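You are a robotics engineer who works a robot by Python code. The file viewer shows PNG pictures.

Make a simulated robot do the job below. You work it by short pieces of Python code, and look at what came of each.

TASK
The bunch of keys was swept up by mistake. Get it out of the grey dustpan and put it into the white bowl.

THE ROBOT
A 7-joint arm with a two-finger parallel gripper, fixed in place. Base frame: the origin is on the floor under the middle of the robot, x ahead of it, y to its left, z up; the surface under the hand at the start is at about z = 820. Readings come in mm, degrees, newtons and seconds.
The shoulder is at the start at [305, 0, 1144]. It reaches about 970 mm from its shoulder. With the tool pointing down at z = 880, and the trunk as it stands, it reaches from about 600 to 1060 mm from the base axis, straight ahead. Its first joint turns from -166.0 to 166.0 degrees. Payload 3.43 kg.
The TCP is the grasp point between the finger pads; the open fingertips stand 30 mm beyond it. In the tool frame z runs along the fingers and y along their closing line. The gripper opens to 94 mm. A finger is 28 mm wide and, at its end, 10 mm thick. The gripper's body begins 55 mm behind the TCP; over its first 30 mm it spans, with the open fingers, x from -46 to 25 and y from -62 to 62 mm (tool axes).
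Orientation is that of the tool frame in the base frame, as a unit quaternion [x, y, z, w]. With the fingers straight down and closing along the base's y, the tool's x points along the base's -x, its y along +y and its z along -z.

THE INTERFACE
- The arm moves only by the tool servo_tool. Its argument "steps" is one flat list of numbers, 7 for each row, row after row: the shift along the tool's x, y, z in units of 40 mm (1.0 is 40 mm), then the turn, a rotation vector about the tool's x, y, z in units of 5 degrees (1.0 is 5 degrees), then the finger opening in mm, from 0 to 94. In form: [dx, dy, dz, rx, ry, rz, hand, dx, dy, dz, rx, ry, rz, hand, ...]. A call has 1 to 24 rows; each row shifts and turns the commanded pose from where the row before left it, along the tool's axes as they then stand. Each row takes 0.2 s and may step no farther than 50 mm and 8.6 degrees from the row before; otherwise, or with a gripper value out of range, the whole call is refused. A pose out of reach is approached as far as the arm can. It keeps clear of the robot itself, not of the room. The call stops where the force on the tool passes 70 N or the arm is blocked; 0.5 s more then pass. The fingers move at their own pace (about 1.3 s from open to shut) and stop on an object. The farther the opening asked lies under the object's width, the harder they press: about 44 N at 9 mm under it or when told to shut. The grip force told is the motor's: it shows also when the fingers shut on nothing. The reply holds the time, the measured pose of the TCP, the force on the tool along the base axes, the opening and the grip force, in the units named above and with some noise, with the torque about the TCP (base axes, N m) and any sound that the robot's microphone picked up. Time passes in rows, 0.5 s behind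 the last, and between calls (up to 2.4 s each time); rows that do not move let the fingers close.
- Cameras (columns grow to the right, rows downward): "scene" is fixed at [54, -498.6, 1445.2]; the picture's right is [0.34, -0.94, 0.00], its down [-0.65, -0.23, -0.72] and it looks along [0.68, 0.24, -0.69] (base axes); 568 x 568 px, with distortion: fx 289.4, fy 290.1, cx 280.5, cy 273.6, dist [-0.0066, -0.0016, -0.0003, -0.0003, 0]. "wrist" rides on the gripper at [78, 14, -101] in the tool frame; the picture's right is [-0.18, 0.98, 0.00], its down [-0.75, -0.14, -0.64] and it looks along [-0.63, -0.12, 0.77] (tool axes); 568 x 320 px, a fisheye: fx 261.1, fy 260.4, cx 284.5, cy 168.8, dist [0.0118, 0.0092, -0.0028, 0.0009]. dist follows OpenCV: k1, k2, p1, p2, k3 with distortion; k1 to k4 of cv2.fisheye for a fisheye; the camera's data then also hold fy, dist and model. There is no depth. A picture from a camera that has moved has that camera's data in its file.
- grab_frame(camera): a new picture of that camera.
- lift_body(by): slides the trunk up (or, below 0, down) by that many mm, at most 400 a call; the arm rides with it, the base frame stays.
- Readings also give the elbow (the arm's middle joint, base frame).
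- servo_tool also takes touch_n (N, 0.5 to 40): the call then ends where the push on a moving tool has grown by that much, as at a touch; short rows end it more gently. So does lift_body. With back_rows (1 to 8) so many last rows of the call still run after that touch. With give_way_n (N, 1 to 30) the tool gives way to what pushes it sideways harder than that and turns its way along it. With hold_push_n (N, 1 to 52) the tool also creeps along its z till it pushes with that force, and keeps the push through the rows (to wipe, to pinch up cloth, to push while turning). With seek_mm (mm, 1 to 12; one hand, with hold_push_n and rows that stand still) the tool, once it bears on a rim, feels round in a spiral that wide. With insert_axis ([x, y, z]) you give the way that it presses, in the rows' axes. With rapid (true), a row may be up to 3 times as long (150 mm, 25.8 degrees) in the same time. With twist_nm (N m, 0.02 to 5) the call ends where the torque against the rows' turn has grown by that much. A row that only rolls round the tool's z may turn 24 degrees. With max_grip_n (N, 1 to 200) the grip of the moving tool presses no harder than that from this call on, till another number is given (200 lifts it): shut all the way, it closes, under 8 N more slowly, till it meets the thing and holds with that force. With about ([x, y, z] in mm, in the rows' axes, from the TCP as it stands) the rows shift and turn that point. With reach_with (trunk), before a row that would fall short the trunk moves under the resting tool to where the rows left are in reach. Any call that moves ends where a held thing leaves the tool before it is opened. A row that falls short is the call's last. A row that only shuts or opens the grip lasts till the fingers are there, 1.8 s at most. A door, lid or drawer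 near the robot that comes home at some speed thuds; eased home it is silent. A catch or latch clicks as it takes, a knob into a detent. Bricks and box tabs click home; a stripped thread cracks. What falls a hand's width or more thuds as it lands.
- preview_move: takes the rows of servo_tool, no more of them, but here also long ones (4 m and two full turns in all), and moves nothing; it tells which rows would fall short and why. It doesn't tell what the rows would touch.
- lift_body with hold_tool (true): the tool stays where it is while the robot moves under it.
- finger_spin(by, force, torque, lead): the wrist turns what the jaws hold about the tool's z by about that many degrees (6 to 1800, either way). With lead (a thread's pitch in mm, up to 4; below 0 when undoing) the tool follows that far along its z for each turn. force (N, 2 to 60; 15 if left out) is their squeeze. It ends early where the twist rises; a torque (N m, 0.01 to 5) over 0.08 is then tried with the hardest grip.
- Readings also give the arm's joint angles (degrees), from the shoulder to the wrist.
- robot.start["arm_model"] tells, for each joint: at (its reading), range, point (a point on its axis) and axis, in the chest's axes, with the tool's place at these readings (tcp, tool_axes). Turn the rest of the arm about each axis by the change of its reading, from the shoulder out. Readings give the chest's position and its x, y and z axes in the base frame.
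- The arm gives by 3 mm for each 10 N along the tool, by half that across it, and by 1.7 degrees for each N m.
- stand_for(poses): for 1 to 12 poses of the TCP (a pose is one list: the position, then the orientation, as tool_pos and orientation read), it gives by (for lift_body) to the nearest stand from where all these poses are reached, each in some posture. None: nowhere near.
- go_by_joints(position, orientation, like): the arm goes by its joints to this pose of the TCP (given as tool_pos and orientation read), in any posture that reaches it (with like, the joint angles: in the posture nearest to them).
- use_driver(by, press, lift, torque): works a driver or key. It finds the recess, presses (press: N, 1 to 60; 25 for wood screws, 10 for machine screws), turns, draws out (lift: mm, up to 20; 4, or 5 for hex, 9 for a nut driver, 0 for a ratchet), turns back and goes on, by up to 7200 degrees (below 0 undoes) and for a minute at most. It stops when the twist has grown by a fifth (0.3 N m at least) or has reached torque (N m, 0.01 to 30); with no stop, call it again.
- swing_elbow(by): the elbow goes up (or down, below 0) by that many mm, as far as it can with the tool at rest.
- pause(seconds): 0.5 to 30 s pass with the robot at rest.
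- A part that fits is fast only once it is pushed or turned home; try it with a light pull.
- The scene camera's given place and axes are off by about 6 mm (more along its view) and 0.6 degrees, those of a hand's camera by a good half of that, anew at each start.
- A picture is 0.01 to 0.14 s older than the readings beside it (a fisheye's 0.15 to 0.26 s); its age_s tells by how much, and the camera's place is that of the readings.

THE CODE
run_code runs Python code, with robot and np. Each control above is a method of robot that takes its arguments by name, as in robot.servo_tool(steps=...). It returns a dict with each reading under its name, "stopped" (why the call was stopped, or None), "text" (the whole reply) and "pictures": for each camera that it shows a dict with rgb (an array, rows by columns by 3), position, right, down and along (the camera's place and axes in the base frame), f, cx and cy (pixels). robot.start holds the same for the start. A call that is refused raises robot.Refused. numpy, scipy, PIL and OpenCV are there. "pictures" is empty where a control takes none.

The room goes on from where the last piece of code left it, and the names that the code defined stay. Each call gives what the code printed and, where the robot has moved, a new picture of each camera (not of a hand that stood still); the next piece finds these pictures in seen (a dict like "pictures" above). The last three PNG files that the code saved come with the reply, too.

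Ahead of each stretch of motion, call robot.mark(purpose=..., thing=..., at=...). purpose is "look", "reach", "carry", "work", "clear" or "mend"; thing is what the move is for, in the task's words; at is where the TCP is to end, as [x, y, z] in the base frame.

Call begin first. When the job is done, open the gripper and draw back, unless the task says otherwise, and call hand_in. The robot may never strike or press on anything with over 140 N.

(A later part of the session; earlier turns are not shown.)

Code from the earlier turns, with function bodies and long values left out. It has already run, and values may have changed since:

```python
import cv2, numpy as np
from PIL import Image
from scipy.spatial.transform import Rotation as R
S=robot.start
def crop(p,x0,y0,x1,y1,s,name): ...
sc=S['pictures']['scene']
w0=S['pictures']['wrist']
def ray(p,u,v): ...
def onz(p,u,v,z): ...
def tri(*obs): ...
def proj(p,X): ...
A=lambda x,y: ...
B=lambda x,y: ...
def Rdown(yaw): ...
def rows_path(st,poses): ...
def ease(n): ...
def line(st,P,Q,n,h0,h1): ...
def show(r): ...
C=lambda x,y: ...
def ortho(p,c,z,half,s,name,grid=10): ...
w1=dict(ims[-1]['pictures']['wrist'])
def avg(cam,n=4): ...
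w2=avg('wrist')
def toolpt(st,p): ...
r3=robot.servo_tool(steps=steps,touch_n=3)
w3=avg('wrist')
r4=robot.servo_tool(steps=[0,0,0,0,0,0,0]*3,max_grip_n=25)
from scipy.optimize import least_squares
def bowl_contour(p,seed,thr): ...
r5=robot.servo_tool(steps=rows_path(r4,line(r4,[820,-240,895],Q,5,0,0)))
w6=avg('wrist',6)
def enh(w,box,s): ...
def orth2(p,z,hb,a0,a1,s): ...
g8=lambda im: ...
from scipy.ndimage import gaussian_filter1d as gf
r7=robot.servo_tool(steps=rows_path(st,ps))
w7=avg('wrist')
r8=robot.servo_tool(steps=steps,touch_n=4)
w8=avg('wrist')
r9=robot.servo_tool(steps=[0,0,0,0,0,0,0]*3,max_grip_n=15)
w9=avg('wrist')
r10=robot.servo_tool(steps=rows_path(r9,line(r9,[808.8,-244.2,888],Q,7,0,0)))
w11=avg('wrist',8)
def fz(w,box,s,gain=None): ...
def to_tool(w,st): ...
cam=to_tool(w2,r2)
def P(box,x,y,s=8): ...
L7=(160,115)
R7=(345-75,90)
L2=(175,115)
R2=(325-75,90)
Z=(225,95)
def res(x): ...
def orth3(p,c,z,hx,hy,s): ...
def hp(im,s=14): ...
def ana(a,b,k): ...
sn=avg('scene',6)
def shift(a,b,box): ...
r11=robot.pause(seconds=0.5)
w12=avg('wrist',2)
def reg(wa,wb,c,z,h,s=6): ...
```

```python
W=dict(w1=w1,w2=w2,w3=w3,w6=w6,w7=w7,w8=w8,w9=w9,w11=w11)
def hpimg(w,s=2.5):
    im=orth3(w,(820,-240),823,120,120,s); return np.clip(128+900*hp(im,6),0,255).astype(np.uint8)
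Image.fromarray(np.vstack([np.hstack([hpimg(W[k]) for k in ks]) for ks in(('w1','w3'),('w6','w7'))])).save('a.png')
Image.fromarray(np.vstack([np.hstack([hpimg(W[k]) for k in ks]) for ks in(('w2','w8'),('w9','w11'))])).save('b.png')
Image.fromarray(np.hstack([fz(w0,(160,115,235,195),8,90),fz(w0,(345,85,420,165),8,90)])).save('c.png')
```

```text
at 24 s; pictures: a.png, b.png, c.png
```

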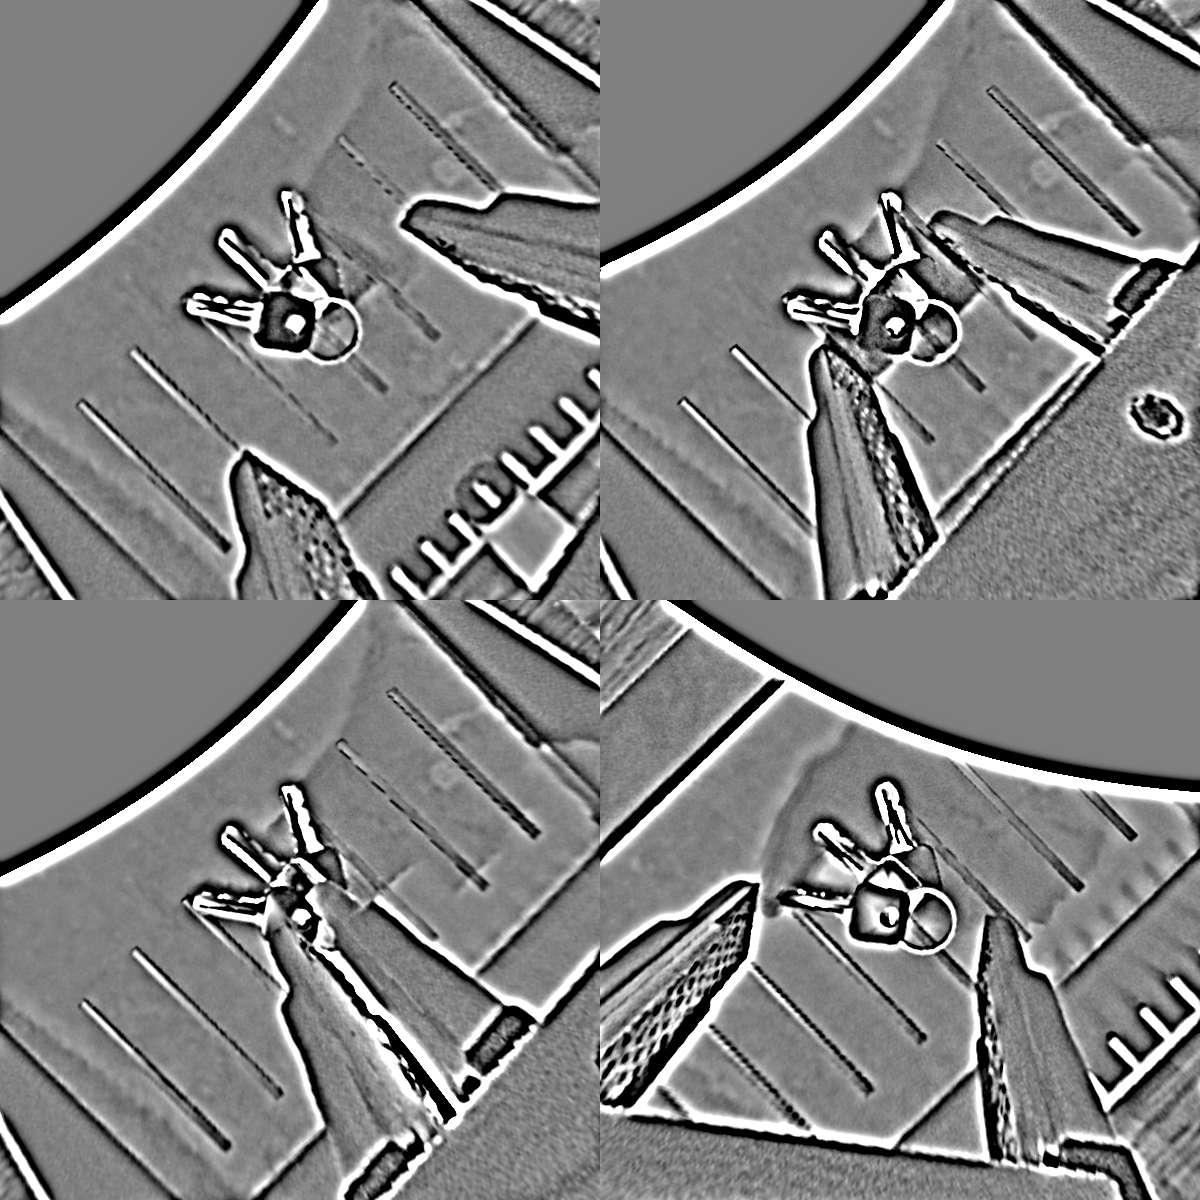

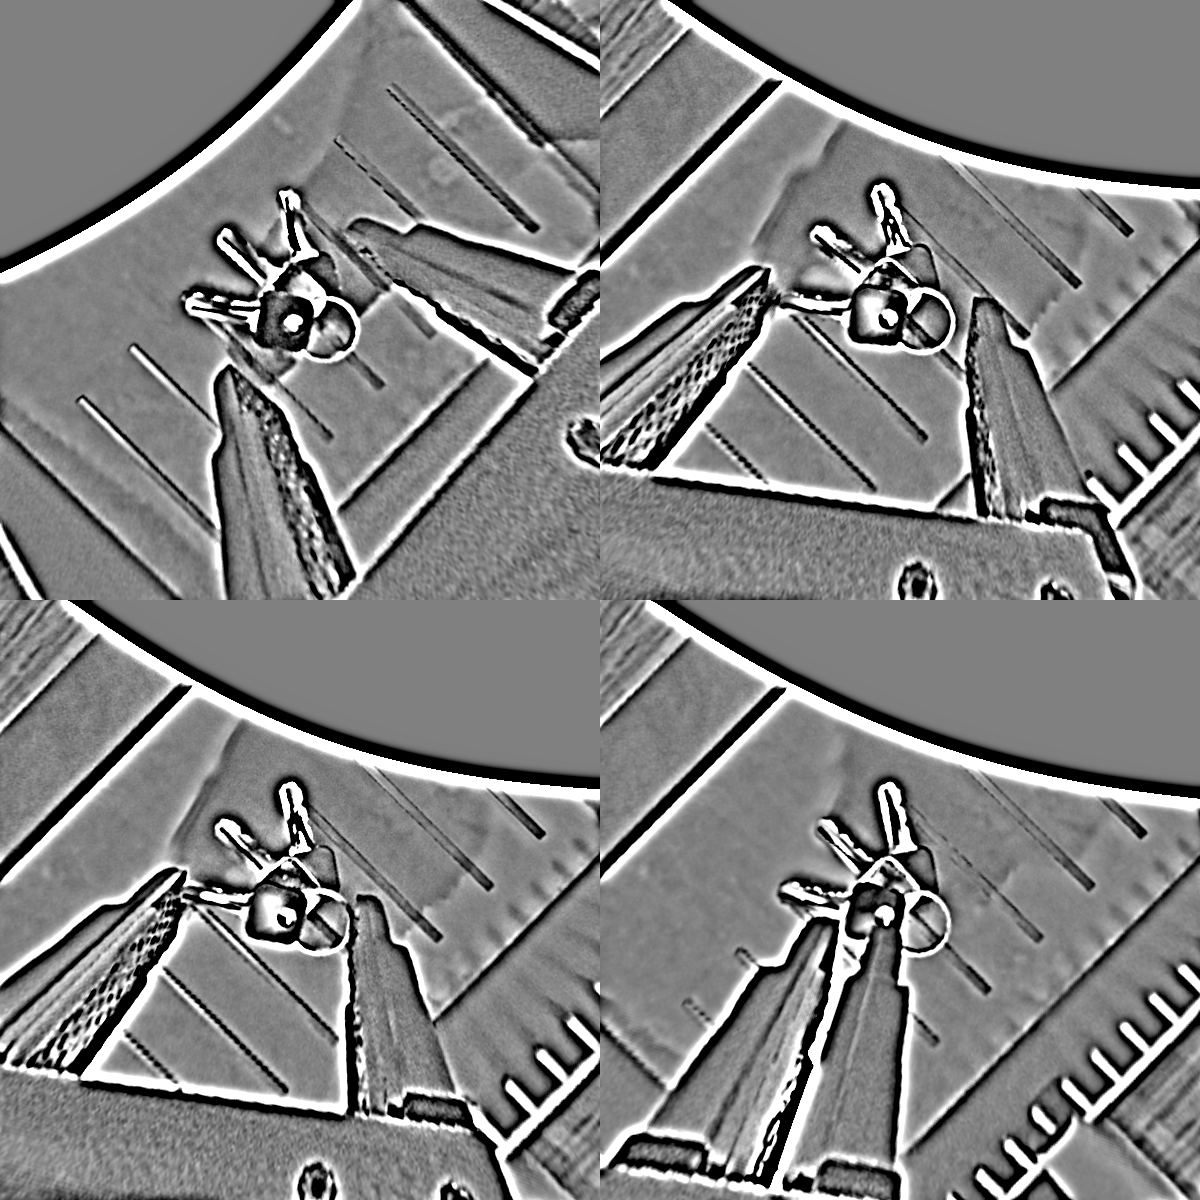

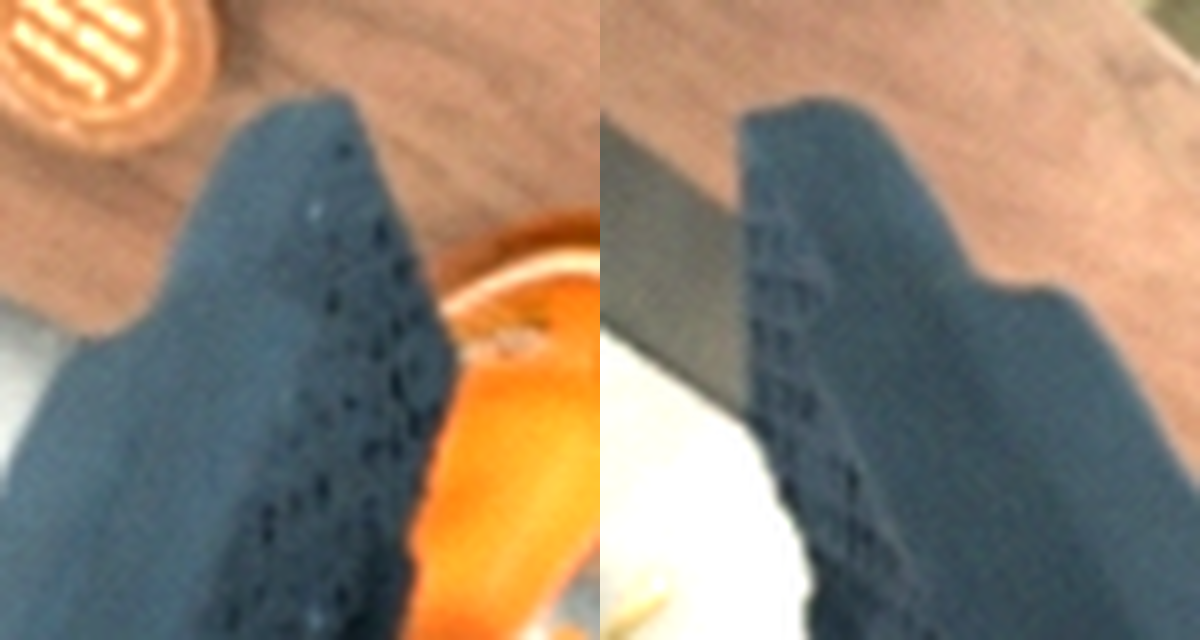

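```python
ob=dict(
w1={(0,-3):(80,403),(0,-2):(133,350),(0,2):(341,136),(0,3):(392,83),(1,-3):(227,551),(1,-1):(335,444),(1,0):(386,391),(1,1):(438,338)},
w3={(0,-3):(83,400),(0,-2):(133,348),(0,2):(339,141),(0,3):(389,89),(1,-1):(333,441),(1,0):(383,390),(1,1):(434,339),(1,3):(538,235)},
w6={(0,-3):(84,401),(0,-2):(135,350),(0,2):(339,141),(0,3):(389,90),(1,-3):(230,548),(1,-2):(281,497),(1,1):(436,339),(1,2):(487,288),(1,3):(539,236)},
w7={(1,-2):(272,493),(1,-1):(324,442),(1,2):(482,289),(1,3):(535,238)},
w2={(0,-3):(80,397),(0,-2):(131,346),(0,2):(337,138),(0,3):(388,86),(1,-1):(332,439),(1,0):(383,387),(1,1):(433,336),(1,3):(537,232)},
w8={(1,-1):(326,440),(1,1):(429,337),(1,2):(479,287),(1,3):(531,235)},
w9={(1,1):(440,340),(1,2):(492,288),(1,3):(543,237)},
w11={(0,-3):(85,401),(0,-2):(138,350),(1,-1):(337,444),(1,0):(389,392),(1,1):(441,341),(1,2):(493,289),(1,3):(545,237)})
ph=dict(w1=0,w2=0,w3=0,w6=1,w7=1,w8=1,w9=2,w11=2); ks=list(ob)
px={k:{i:proj(W[k],[700+u/2.5,-120-v/2.5,823])[0] for i,(u,v) in ob[k].items()} for k in ks}
tips=[(-1,1,94.1,P((160,115),350,93)),(1,1,94.1,P((270,85),740,113)),(-1,-1,94.1,P((160,115),460,360)),
      (-1,1,82.5,P(L7,418,80)),(1,1,82.5,P(R7,665,85)),(-1,1,61.9,P(L2,424,58)),(1,1,61.9,P(R2,683,100)),
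      (-1,-1,82.5,P(L7,523,360)),(1,-1,82.5,P(R7,675,385)),(-1,-1,61.9,P(L2,520,335)),(0,1,0,P(Z,440,132))]
def pert(w,t,rv,t2=(0,0,0),rv2=(0,0,0)):
    M=np.stack([w['right'],w['down'],w['along']],1); d=dict(w)
    d['position']=w['position']+M@t+t2
    M=R.from_rotvec(rv2,degrees=True).as_matrix()@M@R.from_rotvec(rv,degrees=True).as_matrix()
    d['right'],d['down'],d['along']=M.T; return d
def unpack(x): return x[:3],x[3:6],x[6:11],x[11:20].reshape(3,3),x[20],x[21:].reshape(-1,6)
def res(x):
    t,rv,(s,L,z,ga,gb),pp,hw,vs=unpack(x)
    o=list(t/2.5)+list(rv/.3)+[ga/.01,gb/.01]+list((vs/[.7,.7,.7,.25,.25,.6]).ravel())
    for j,k in enumerate(ks):
        c=pert(W[k],t,rv,vs[j,:3],vs[j,3:]); cx,cy,th=pp[ph[k]]; a=np.array([np.cos(th),np.sin(th),ga]); b=np.array([-np.sin(th),np.cos(th),gb])
        X=[np.array([cx,cy,z])+a*L*(e-.5)+b*s*i for e,i in px[k]]
        o+=list(((proj(c,X)-np.array(list(px[k].values())))/.5).ravel())
    c=pert(cam,t,rv)
    for sy,sx,wd,uv in tips: o+=list((proj(c,[sx*hw,sy*wd/2,30])[0]-uv)/.5)
    return np.array(o)
x0=np.r_[np.zeros(6),29,82,823,0,0,[824,-246,-.785]*3,12,np.zeros(6*len(ks))]
f=least_squares(res,x0); t,rv,g,pp,hw,vs=unpack(f.x); sd=np.sqrt(np.diag(np.linalg.inv(f.jac.T@f.jac)))
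print('cost',f.fun.std(),'t',t.round(1),rv.round(2),'s,L,z,ga,gb',g.round(3),sd[6:11].round(3),'hw',hw); print(pp); print(dict(zip(ks,vs.round(2).tolist())))
```

```text
cost 0.6511371315101753 t [ 1.5 -1.  -0.9] [0.18 0.   0.47] s,L,z,ga,gb [3.06370e+01 8.68590e+01 8.16012e+02 1.00000e-03 4.00000e-03] [0.409 1.135 2.154 0.005 0.004] hw 13.02048774381994
[[ 8.26276937e+02 -2.46903220e+02 -7.85514871e-01]
 [ 8.24555398e+02 -2.49257675e+02 -7.96382405e-01]
 [ 8.28278096e+02 -2.50113174e+02 -7.93667289e-01]]
{'w1': [0.04, -0.47, -1.12, -0.09, -0.01, -0.14], 'w3': [-0.32, 0.73, 0.08, 0.09, 0.1, 0.06], 'w6': [-0.64, -0.19, 0.85, -0.04, 0.26, -0.74], 'w7': [0.13, -0.05, -0.22, -0.0, 0.01, 0.63], 'w2': [0.29, -0.26, 0.03, -0.06, 0.01, 0.01], 'w8': [0.51, 0.24, 0.44, 0.02, -0.23, 0.0], 'w9': [0.05, 0.03, -0.09, 0.04, -0.01, 0.02], 'w11': [-0.05, -0.03, 0.03, -0.06, -0.01, -0.02]}
at 24 s; pictures: none, as the robot has not moved
```

```python
def orthp(p,z,u0,u1,v0,v1,s,th=-45.2):
    e1=np.array([np.cos(np.radians(th)),np.sin(np.radians(th)),0]); e2=np.array([-e1[1],e1[0],0])
    nu=int((u1-u0)*s); nv=int((v1-v0)*s)
    jj,ii=np.meshgrid(np.arange(nu),np.arange(nv))
    X=np.array([824,-246,z])+(u0+jj/s)[...,None]*e1+(v1-ii/s)[...,None]*e2
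    uv=proj(p,X.reshape(-1,3)).reshape(nv,nu,2).astype(np.float32)
    return cv2.remap(np.asarray(p['rgb']).astype(np.float32),uv[...,0],uv[...,1],cv2.INTER_CUBIC)
Image.fromarray(np.vstack([np.hstack([g8(orthp(w,821,-190,110,-140,140,1.6)) for w in ws]) for ws in((w0,sc,w1),(w8,w9,w11))])).save('a.png')
for n,w,vf,vb in [('w0',w0,(-90,-40),(-90,0)),('sc',sc,(-80,40),(-70,30)),('w7',w7,(-70,-10),(15,70)),('w8',w8,(-70,-10),(25,70)),('w9',w9,(-70,-10),(20,70)),('w11',w11,(-70,-10),(20,70))]:
    out=[]
    for (u0,u1),v in(((-135,-95),vf),((50,80),vb)):
        pr=orthp(w,821,u0,u1,*v,10).mean((0,2)); d=np.abs(gf(pr,8,order=1)); out.append(u0+np.argmax(d)/10)
    print(n,out,round(out[1]-out[0],1),'H',round(w['position'][2]-821,1))
```

```text
w0 [np.float64(-102.1), np.float64(64.1)] 166.2 H 464.1
sc [np.float64(-96.9), np.float64(73.3)] 170.2 H 624.2
w7 [np.float64(-103.3), np.float64(63.3)] 166.6 H 148.4
w8 [np.float64(-102.5), np.float64(61.8)] 164.3 H 133.5
w9 [np.float64(-98.3), np.float64(65.9)] 164.2 H 133.4
w11 [np.float64(-99.0), np.float64(66.3)] 165.3 H 168.3
at 24 s; pictures: a.png
```

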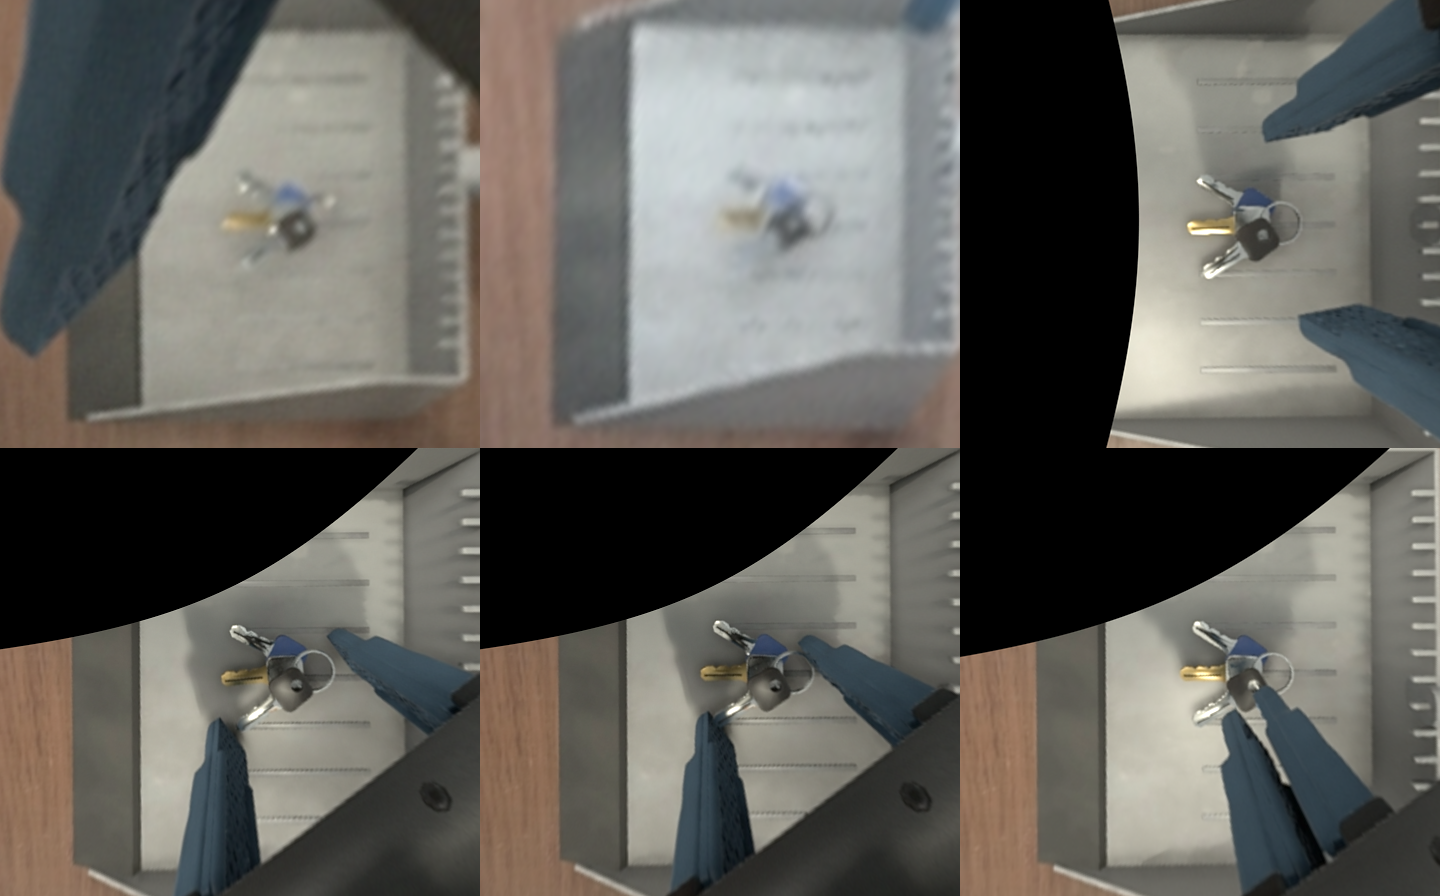

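```python
box=(215,150,320,230); s=12
im=fz(sc,box,s,130); ov=im.copy()
def pp_(X): return tuple(((proj(sc,toolpt(S,X))[0]+.5-box[:2])*s).astype(int))
for sy in(-1,1):
    for (y0,y1,z0,z1,hw) in((47,57,5,30,12),(47,61.5,-55,5,12)):
        V=[(x,sy*y,z) for x in(-hw,hw) for y in(y0,y1) for z in(z0,z1)]
        for i in range(8):
            for j in range(i):
                if bin(i^j).count('1')==1: cv2.line(ov,pp_(V[i]),pp_(V[j]),(255,255,0),1)
Image.fromarray(im).save('a.png'); Image.fromarray(ov).save('b.png')
```

```text
at 24 s; pictures: a.png, b.png
```

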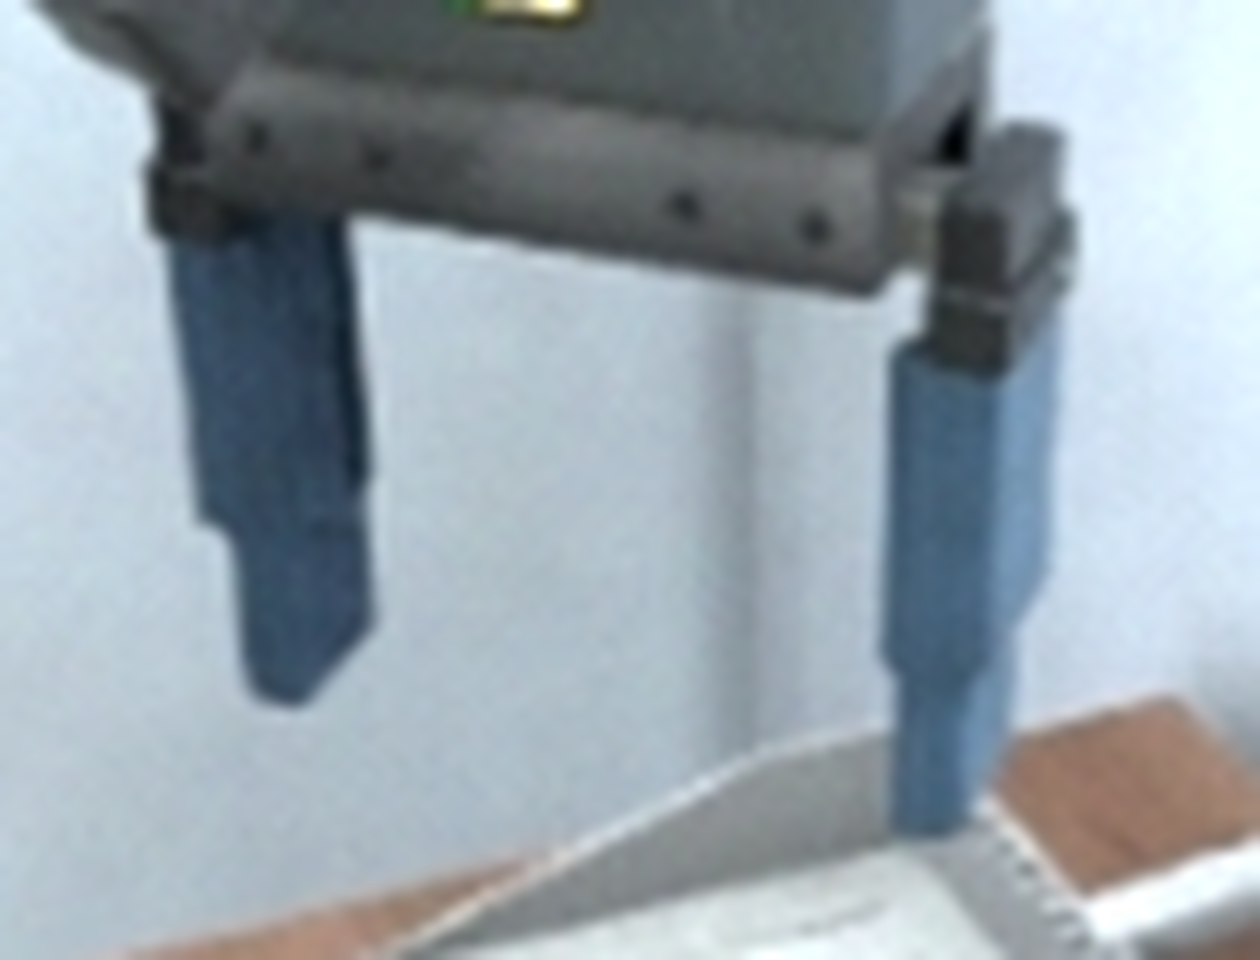

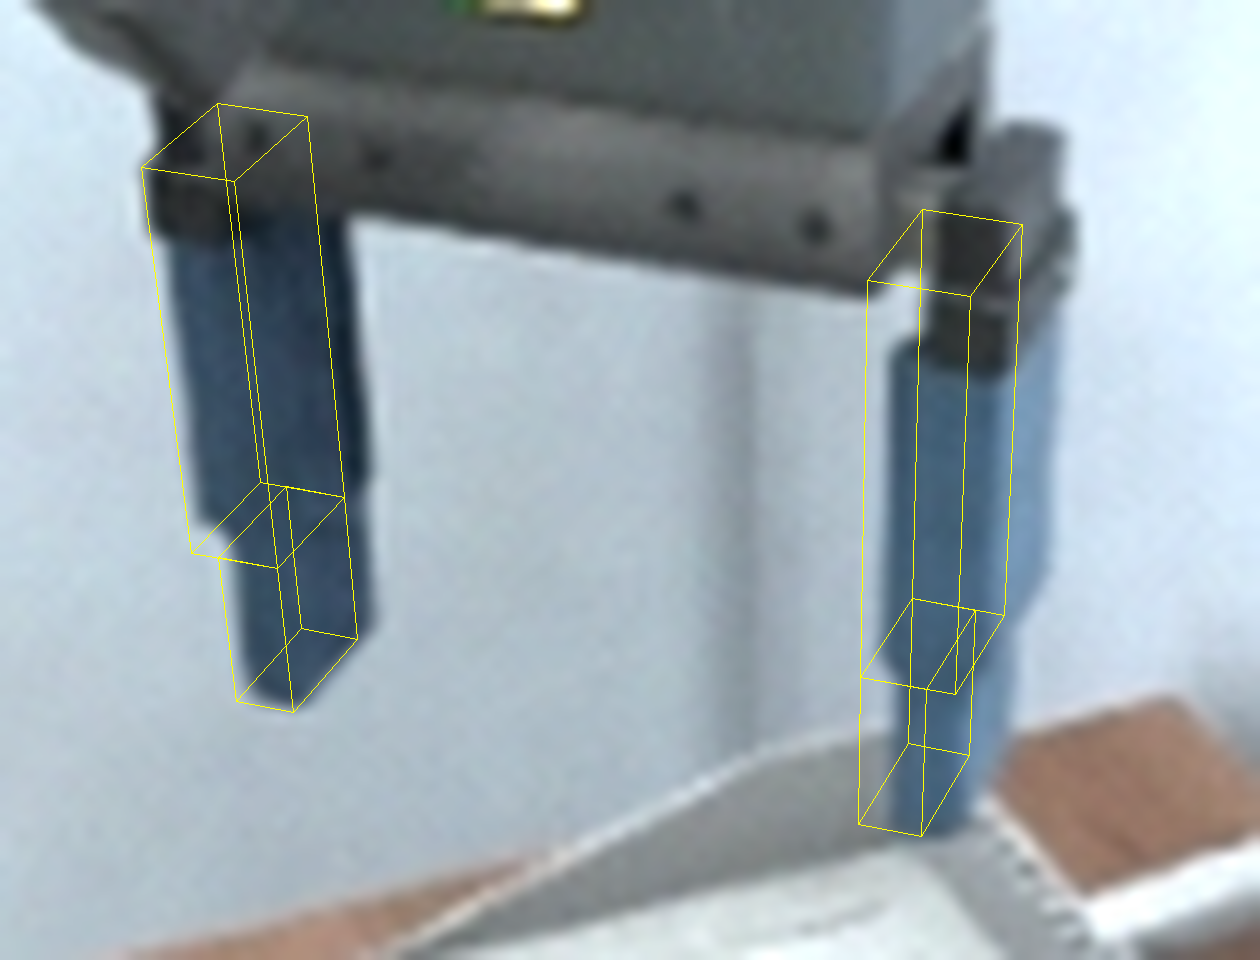

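```python
Q=Rdown(-135.6)
robot.mark(purpose="mend",thing="bunch of keys",at=[813.5,-233,852])
ps=[(P_,q,81) for P_,q,h in line(r11,[813.5,-233.2,868],Q,9,81,81)]
r12=robot.servo_tool(steps=rows_path(r11,ps),max_grip_n=200); show(r12)
w12=avg('wrist'); print(w12['position'])
def orthT(w,st,z,s=9,name='a.png',hx=45,hy=55):
    Rr=R.from_quat(st['orientation']); ex=Rr.apply([1,0,0]); ey=Rr.apply([0,1,0]); ex[2]=ey[2]=0
    jj,ii=np.meshgrid(np.arange(2*hy*s),np.arange(2*hx*s))
    X=np.array([*st['tool_pos'][:2],z])+(-hy+jj/s)[...,None]*ey+(hx-ii/s)[...,None]*ex
    uv=proj(w,X.reshape(-1,3)).reshape(*ii.shape,2).astype(np.float32)
    im=g8(cv2.remap(np.asarray(w['rgb']).astype(np.float32),uv[...,0],uv[...,1],cv2.INTER_CUBIC)); ov=im.copy()
    for g in range(-100,101,10):
        cv2.line(ov,((g+hy)*s,0),((g+hy)*s,9999),(255,0,0),1); cv2.line(ov,(0,(hx-g)*s),(9999,(hx-g)*s),(255,0,0),1)
    im=cv2.addWeighted(im,.75,ov,.25,0)
    for g in range(-100,101,10):
        cv2.putText(im,str(g),((g+hy)*s+2,12),0,.4,(255,255,0)); cv2.putText(im,str(g),(2,(hx-g)*s-2),0,.4,(255,255,0))
    if name: Image.fromarray(im).save(name)
    return im
orthT(w12,r12,826);
```

```text
time: 26.2
tool_pos: [814.8, -234.3, 868.3]
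orientation: [0.925, 0.38, 0.0, -0.001]
ft_force: [-1.0, 0.5, -0.2]
torque: [-0.01, 0.0, 0.0]
width: 81.4
grasp_force: 0.1
joint angles: [-20.5, 84.5, 94.2, 97.1, -83.9, -86.6, 58.4]
elbow: [694.6, 104.1, 1100.7]
joints allow a turn about the tool's z of: [110.0, -240.0]
trunk travel left (down, up): [-256.0, 234.0]
chest position: [306.8, 1.0, 1141.2]
chest axes: [[1.0, 0.0, -0.0017], [0.0, 1.0, -0.0001], [0.0017, 0.0001, 1.0]]
[ 879.5 -191.   969. ]
at 26 s; pictures: scene, wrist, a.png
```

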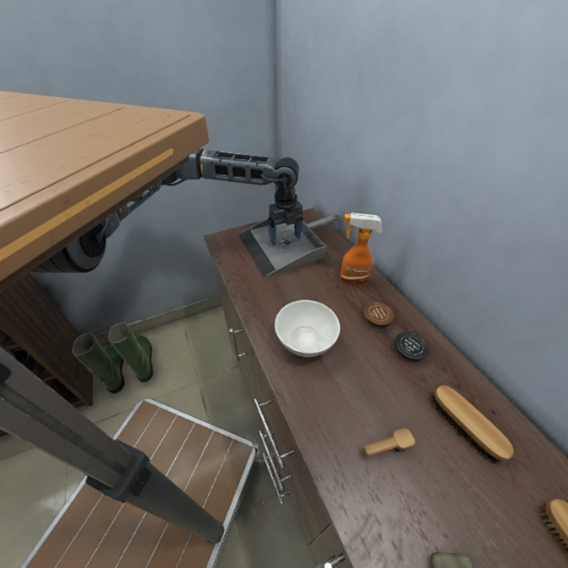

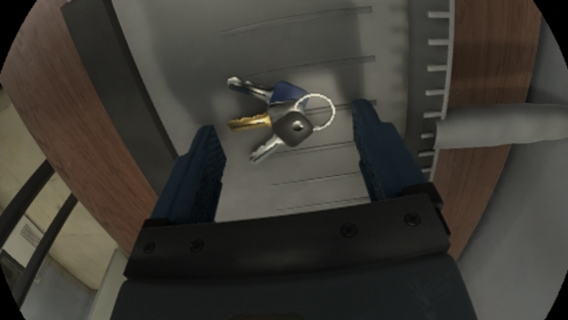

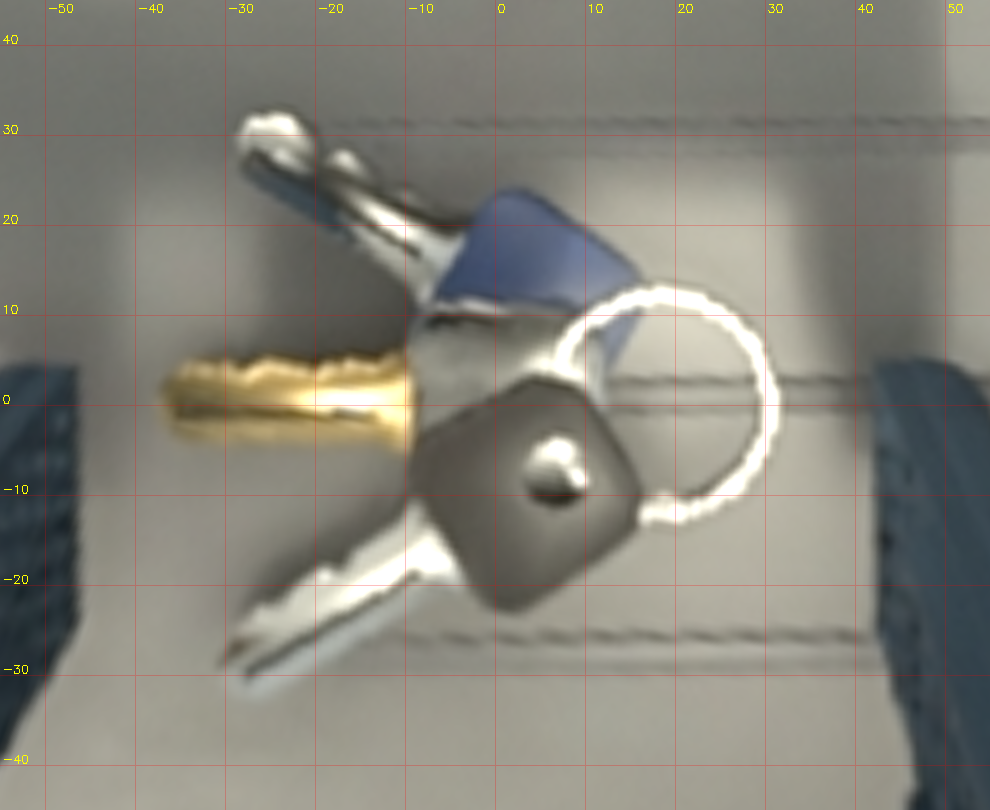

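```python
dz=[4,4,3,2]+[1.2]*12
steps=[]
for i,d in enumerate(dz): steps+=[(0.5/40 if i<3 else 0),(-0.65/40 if i<3 else 0),d/40,0,0,0,81]
r13=robot.servo_tool(steps=steps,touch_n=10)
show(r13)
w13=avg('wrist'); print(w13['position'])
orthT(w13,r13,r13['tool_pos'][2]-30);
```

```text
time: 28.8
tool_pos: [814.5, -231.5, 855.4]
orientation: [0.925, 0.38, 0.0, -0.002]
ft_force: [0.0, 0.7, -0.3]
torque: [0.02, -0.01, -0.01]
width: 81.4
grasp_force: 0.1
joint angles: [-20.7, 83.5, 95.4, 96.8, -82.8, -85.6, 58.7]
elbow: [691.9, 104.3, 1094.8]
joints allow a turn about the tool's z of: [110.0, -240.0]
trunk travel left (down, up): [-259.0, 231.0]
chest position: [306.8, 0.5, 1141.9]
chest axes: [[1.0, 0.0, -0.0017], [0.0, 1.0, -0.0001], [0.0017, 0.0001, 1.0]]
stopped in row 10: the force on the tool changed by as much as was asked; the commanded pose now lies on the row's line, as far along as the tool got
[ 878.7 -187.7  955.5]
at 29 s; pictures: scene, wrist, a.png
```

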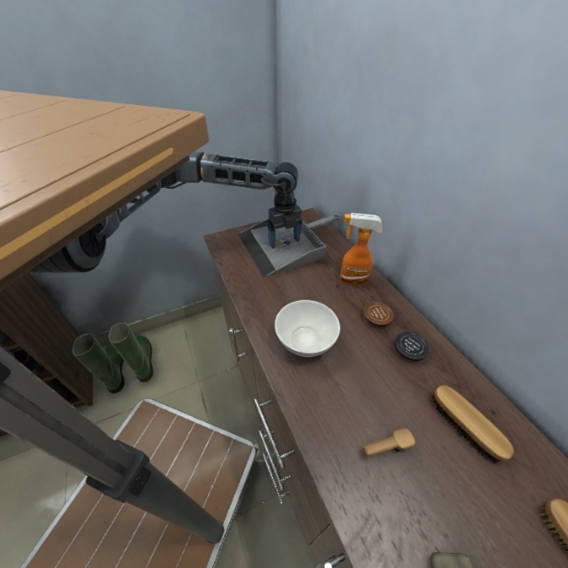

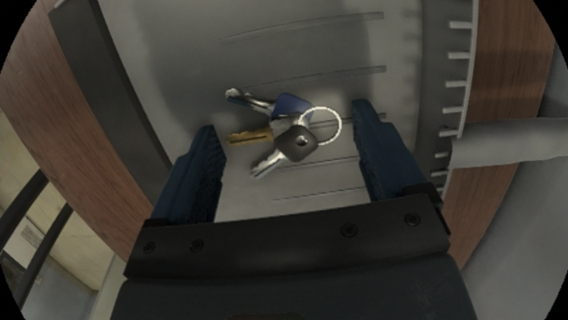

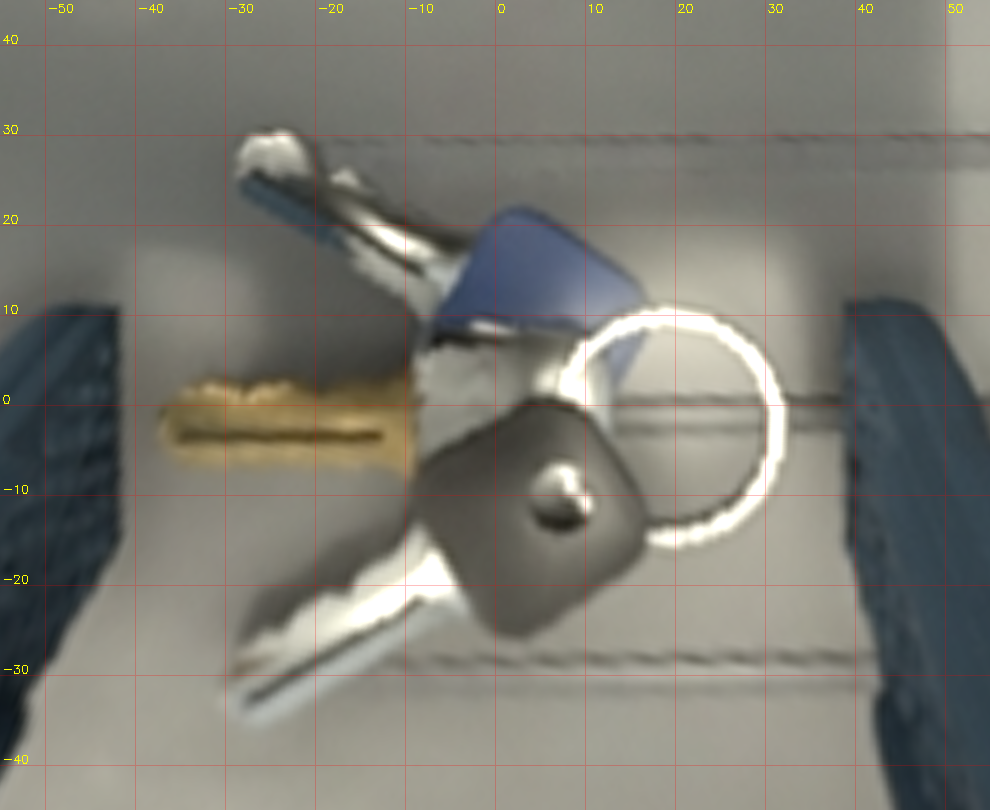

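```python
r14=robot.servo_tool(steps=[0,-0.5/40,0,0,0,0,81]+[0,0,0,0,0,0,81]*3,hold_push_n=7)
show(r14)
w14=avg('wrist'); print(w14['position'])
orthT(w14,r14,r14['tool_pos'][2]-30);
```

```text
time: 29.8
tool_pos: [814.4, -231.4, 855.1]
orientation: [0.925, 0.38, -0.001, -0.003]
ft_force: [1.7, -2.4, 5.5]
mean force: [1.47, -2.23, 7.28]
torque: [0.15, 0.2, 0.0]
width: 80.9
grasp_force: 0.1
joint angles: [-20.6, 83.4, 95.3, 96.6, -82.9, -85.8, 58.8]
elbow: [695.0, 104.5, 1094.8]
joints allow a turn about the tool's z of: [110.0, -240.0]
trunk travel left (down, up): [-259.0, 231.0]
chest position: [306.7, 0.5, 1142.0]
chest axes: [[1.0, 0.0, -0.0016], [0.0, 1.0, -0.0001], [0.0016, 0.0001, 1.0]]
[ 878.1 -189.5  954.5]
at 30 s; pictures: scene, wrist, a.png
```

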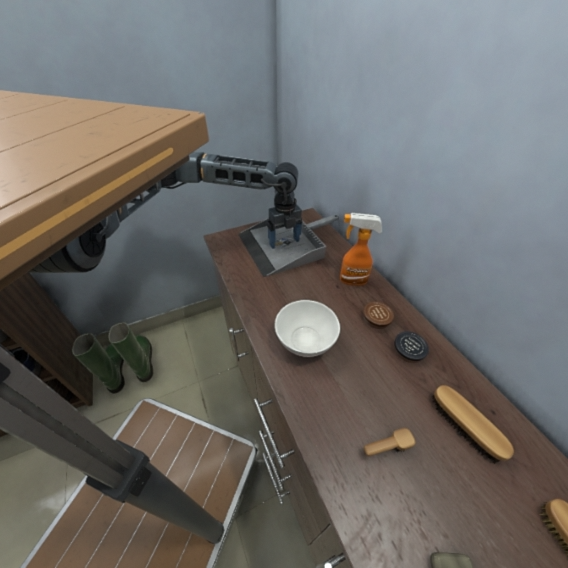

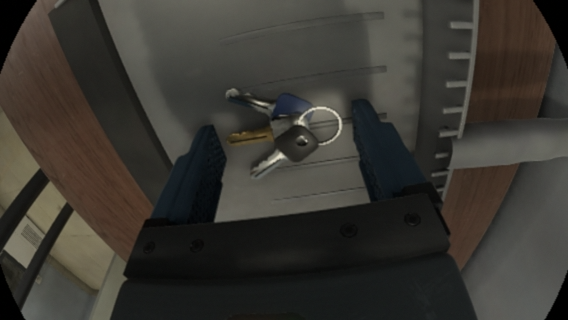

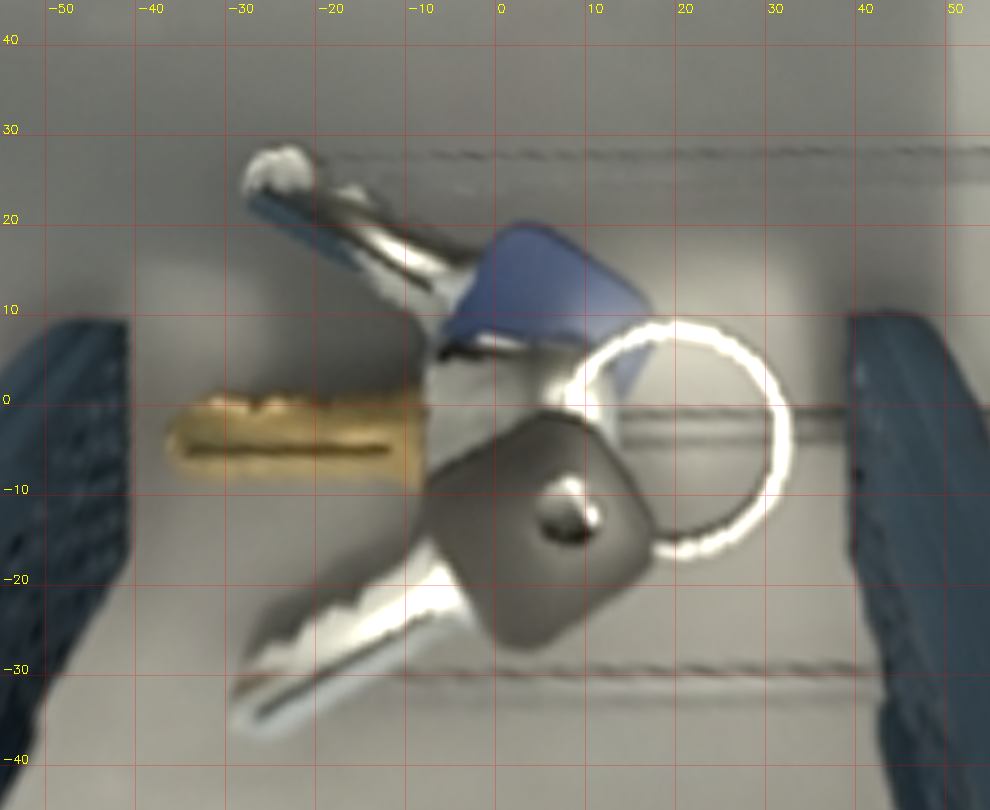

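```python
r15=robot.servo_tool(steps=[0,0,0,0.25/5,0,0,81]*16,about=[0,-45,30],twist_nm=0.22)
show(r15)
print('roll',(R.from_quat(r14['orientation']).inv()*R.from_quat(r15['orientation'])).as_rotvec(degrees=True))
w15=avg('wrist'); print(w15['position'])
orthT(w15,r15,r15['tool_pos'][2]-30);
```

```text
time: 31.2
tool_pos: [814.3, -231.8, 855.3]
orientation: [0.925, 0.379, -0.002, -0.004]
ft_force: [0.5, -0.6, -0.1]
torque: [-0.01, 0.03, 0.01]
width: 81.3
grasp_force: 0.0
joint angles: [-20.4, 83.4, 95.2, 96.5, -83.0, -86.1, 58.8]
elbow: [693.4, 102.5, 1090.9]
joints allow a turn about the tool's z of: [110.0, -240.0]
trunk travel left (down, up): [-259.0, 231.0]
chest position: [306.8, 0.5, 1141.8]
chest axes: [[1.0, 0.0, -0.0017], [0.0, 1.0, -0.0001], [0.0017, 0.0001, 1.0]]
stopped in row 6: the torque grew by the amount asked; the commanded pose is now the measured one
roll [ 0.14970748 -0.06212975  0.10626251]
[ 878.7 -189.2  953.5]
at 31 s; pictures: scene, wrist, a.png
```

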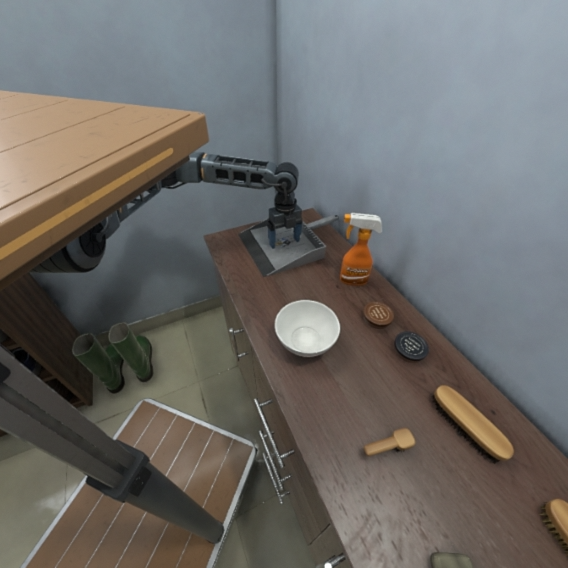

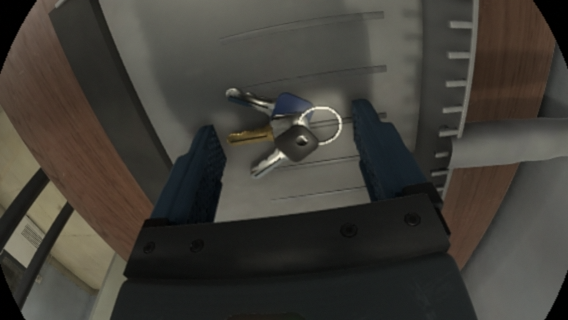

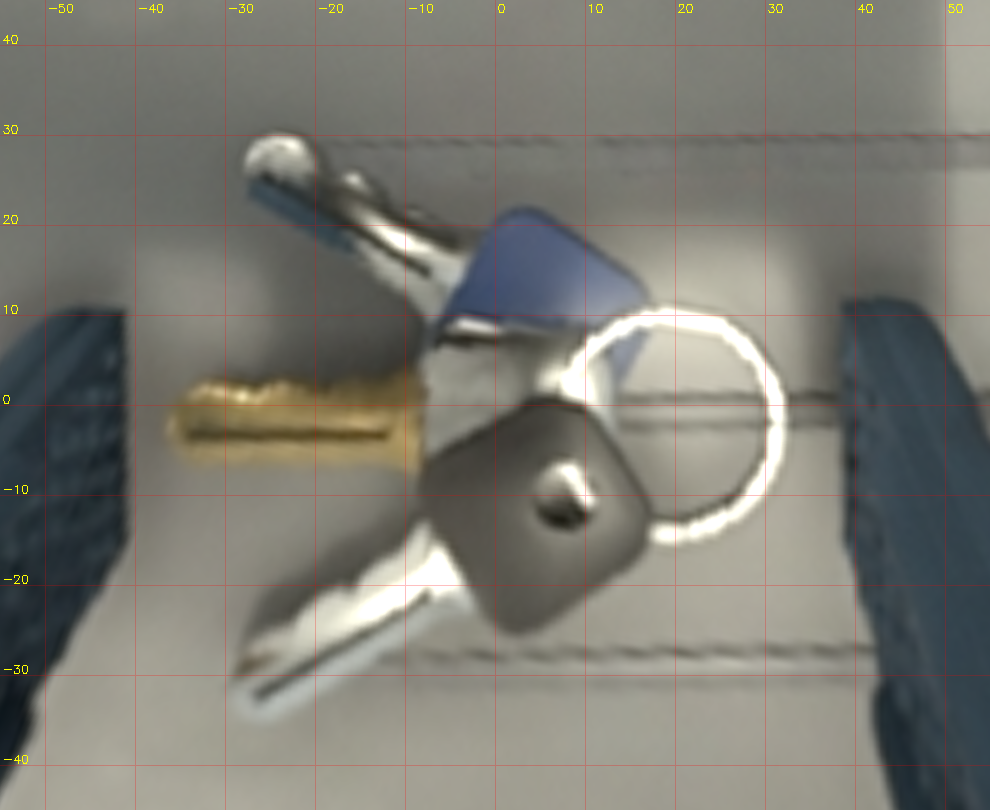

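```python
r16=robot.servo_tool(steps=[0,0,0,0,0,0,81]*2+[0,0,0,0,0,0,63]*5,hold_push_n=3)
show(r16)
w16=avg('wrist'); print(w16['position'])
Image.fromarray(np.vstack([fz(w,(195,80,375,185),6,150) for w in (w15,w16)])).save('a.png')
```

```text
time: 33.3
tool_pos: [814.8, -231.5, 855.1]
orientation: [0.925, 0.379, -0.002, -0.004]
ft_force: [0.6, 1.2, 1.5]
mean force: [-0.37, 0.59, 3.1]
torque: [-0.01, -0.05, 0.0]
width: 69.0
grasp_force: 26.1
joint angles: [-20.5, 83.3, 95.2, 96.3, -83.0, -86.1, 58.9]
elbow: [693.7, 106.4, 1095.5]
joints allow a turn about the tool's z of: [110.0, -240.0]
trunk travel left (down, up): [-259.0, 231.0]
chest position: [306.8, 0.6, 1142.0]
chest axes: [[1.0, 0.0, -0.0016], [0.0, 1.0, -0.0001], [0.0016, 0.0001, 1.0]]
[ 879.2 -188.8  953.2]
at 33 s; pictures: scene, wrist, a.png
```

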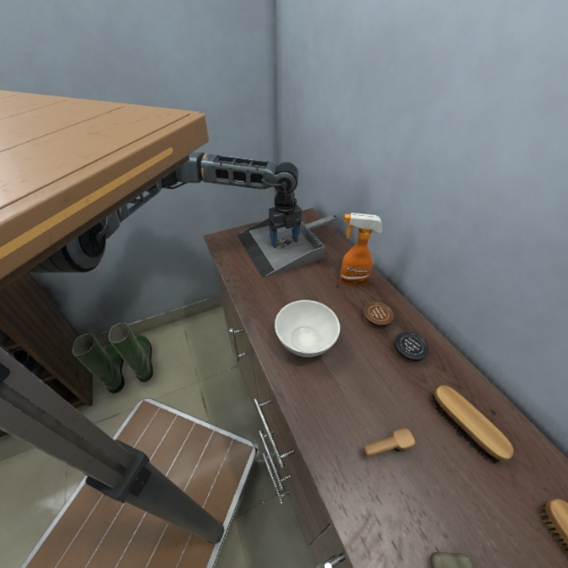

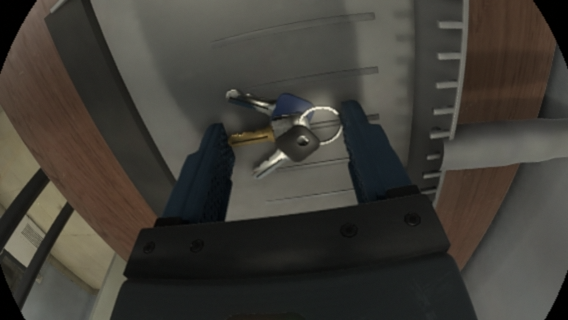

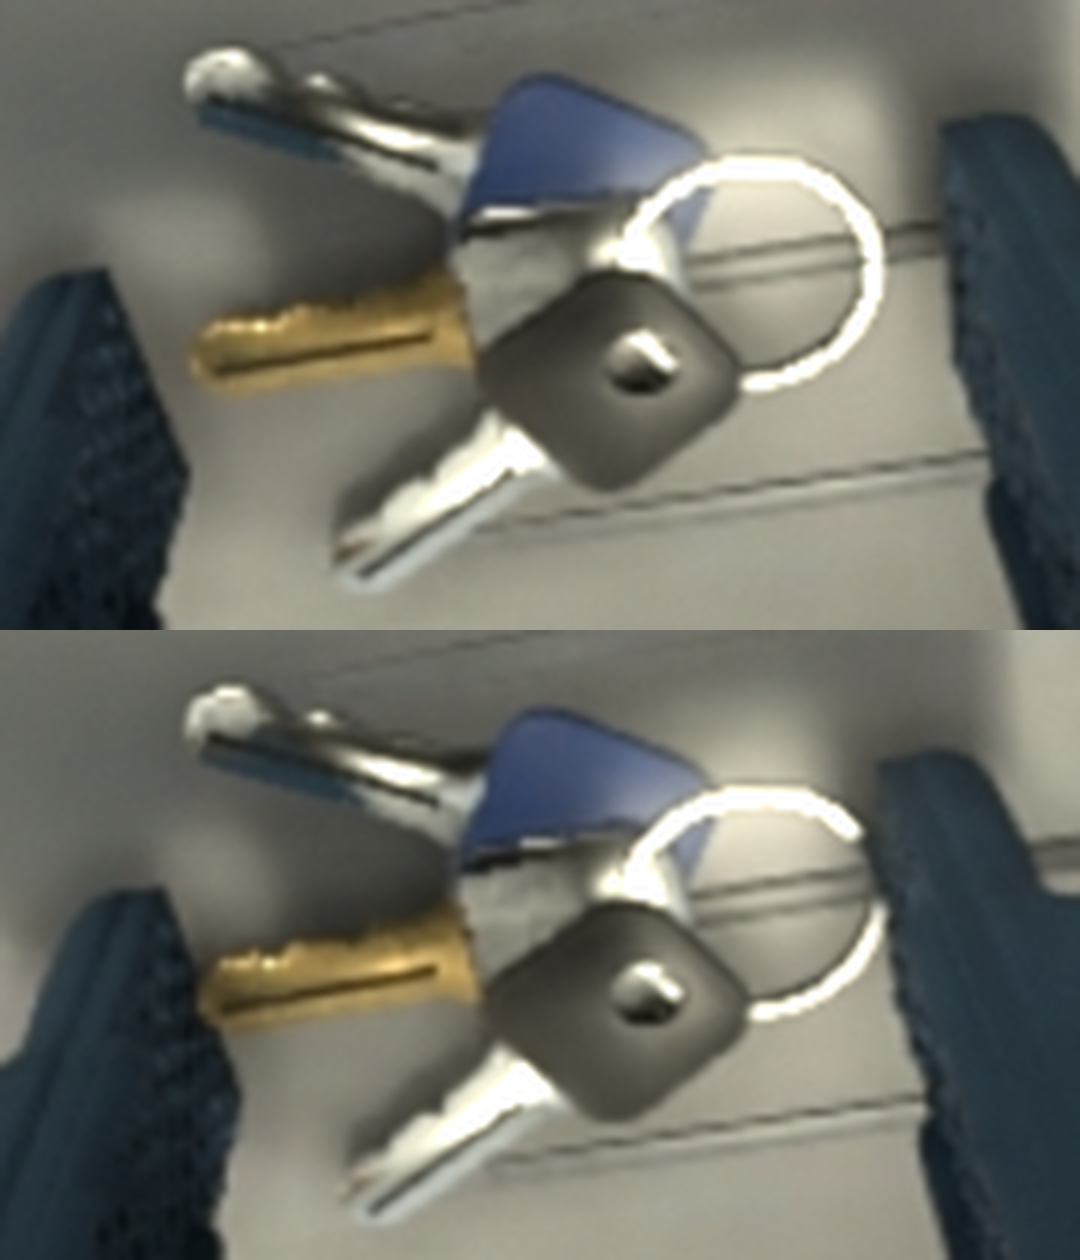

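```python
robot.mark(purpose="carry",thing="bunch of keys",at=[467,-417,862])
steps=[]
for d in (0.7,1,1.5,2,2.5,2,1.3): steps+=[0,0,-d/40,0,0,0,63]
r17=robot.servo_tool(steps=steps)
show(r17)
w17=avg('wrist',3); print(w17['position'])
w17b=avg('wrist',3)
Image.fromarray(np.vstack([fz(w,(195,80,375,185),5,150) for w in (w16,w17,w17b)])).save('a.png')
```

```text
time: 35.0
tool_pos: [814.3, -232.8, 864.7]
orientation: [0.925, 0.379, -0.002, -0.004]
ft_force: [0.5, 0.3, -0.8]
torque: [-0.03, 0.04, 0.0]
width: 69.0
grasp_force: 25.5
joint angles: [-20.5, 83.9, 94.3, 96.7, -83.7, -86.9, 58.8]
elbow: [693.3, 104.3, 1098.1]
joints allow a turn about the tool's z of: [110.0, -240.0]
trunk travel left (down, up): [-259.0, 231.0]
chest position: [306.8, 0.5, 1142.0]
chest axes: [[1.0, 0.0, -0.0017], [0.0, 1.0, -0.0001], [0.0017, 0.0001, 1.0]]
[ 879.1 -188.8  964.1]
at 35 s; pictures: scene, wrist, a.png
```

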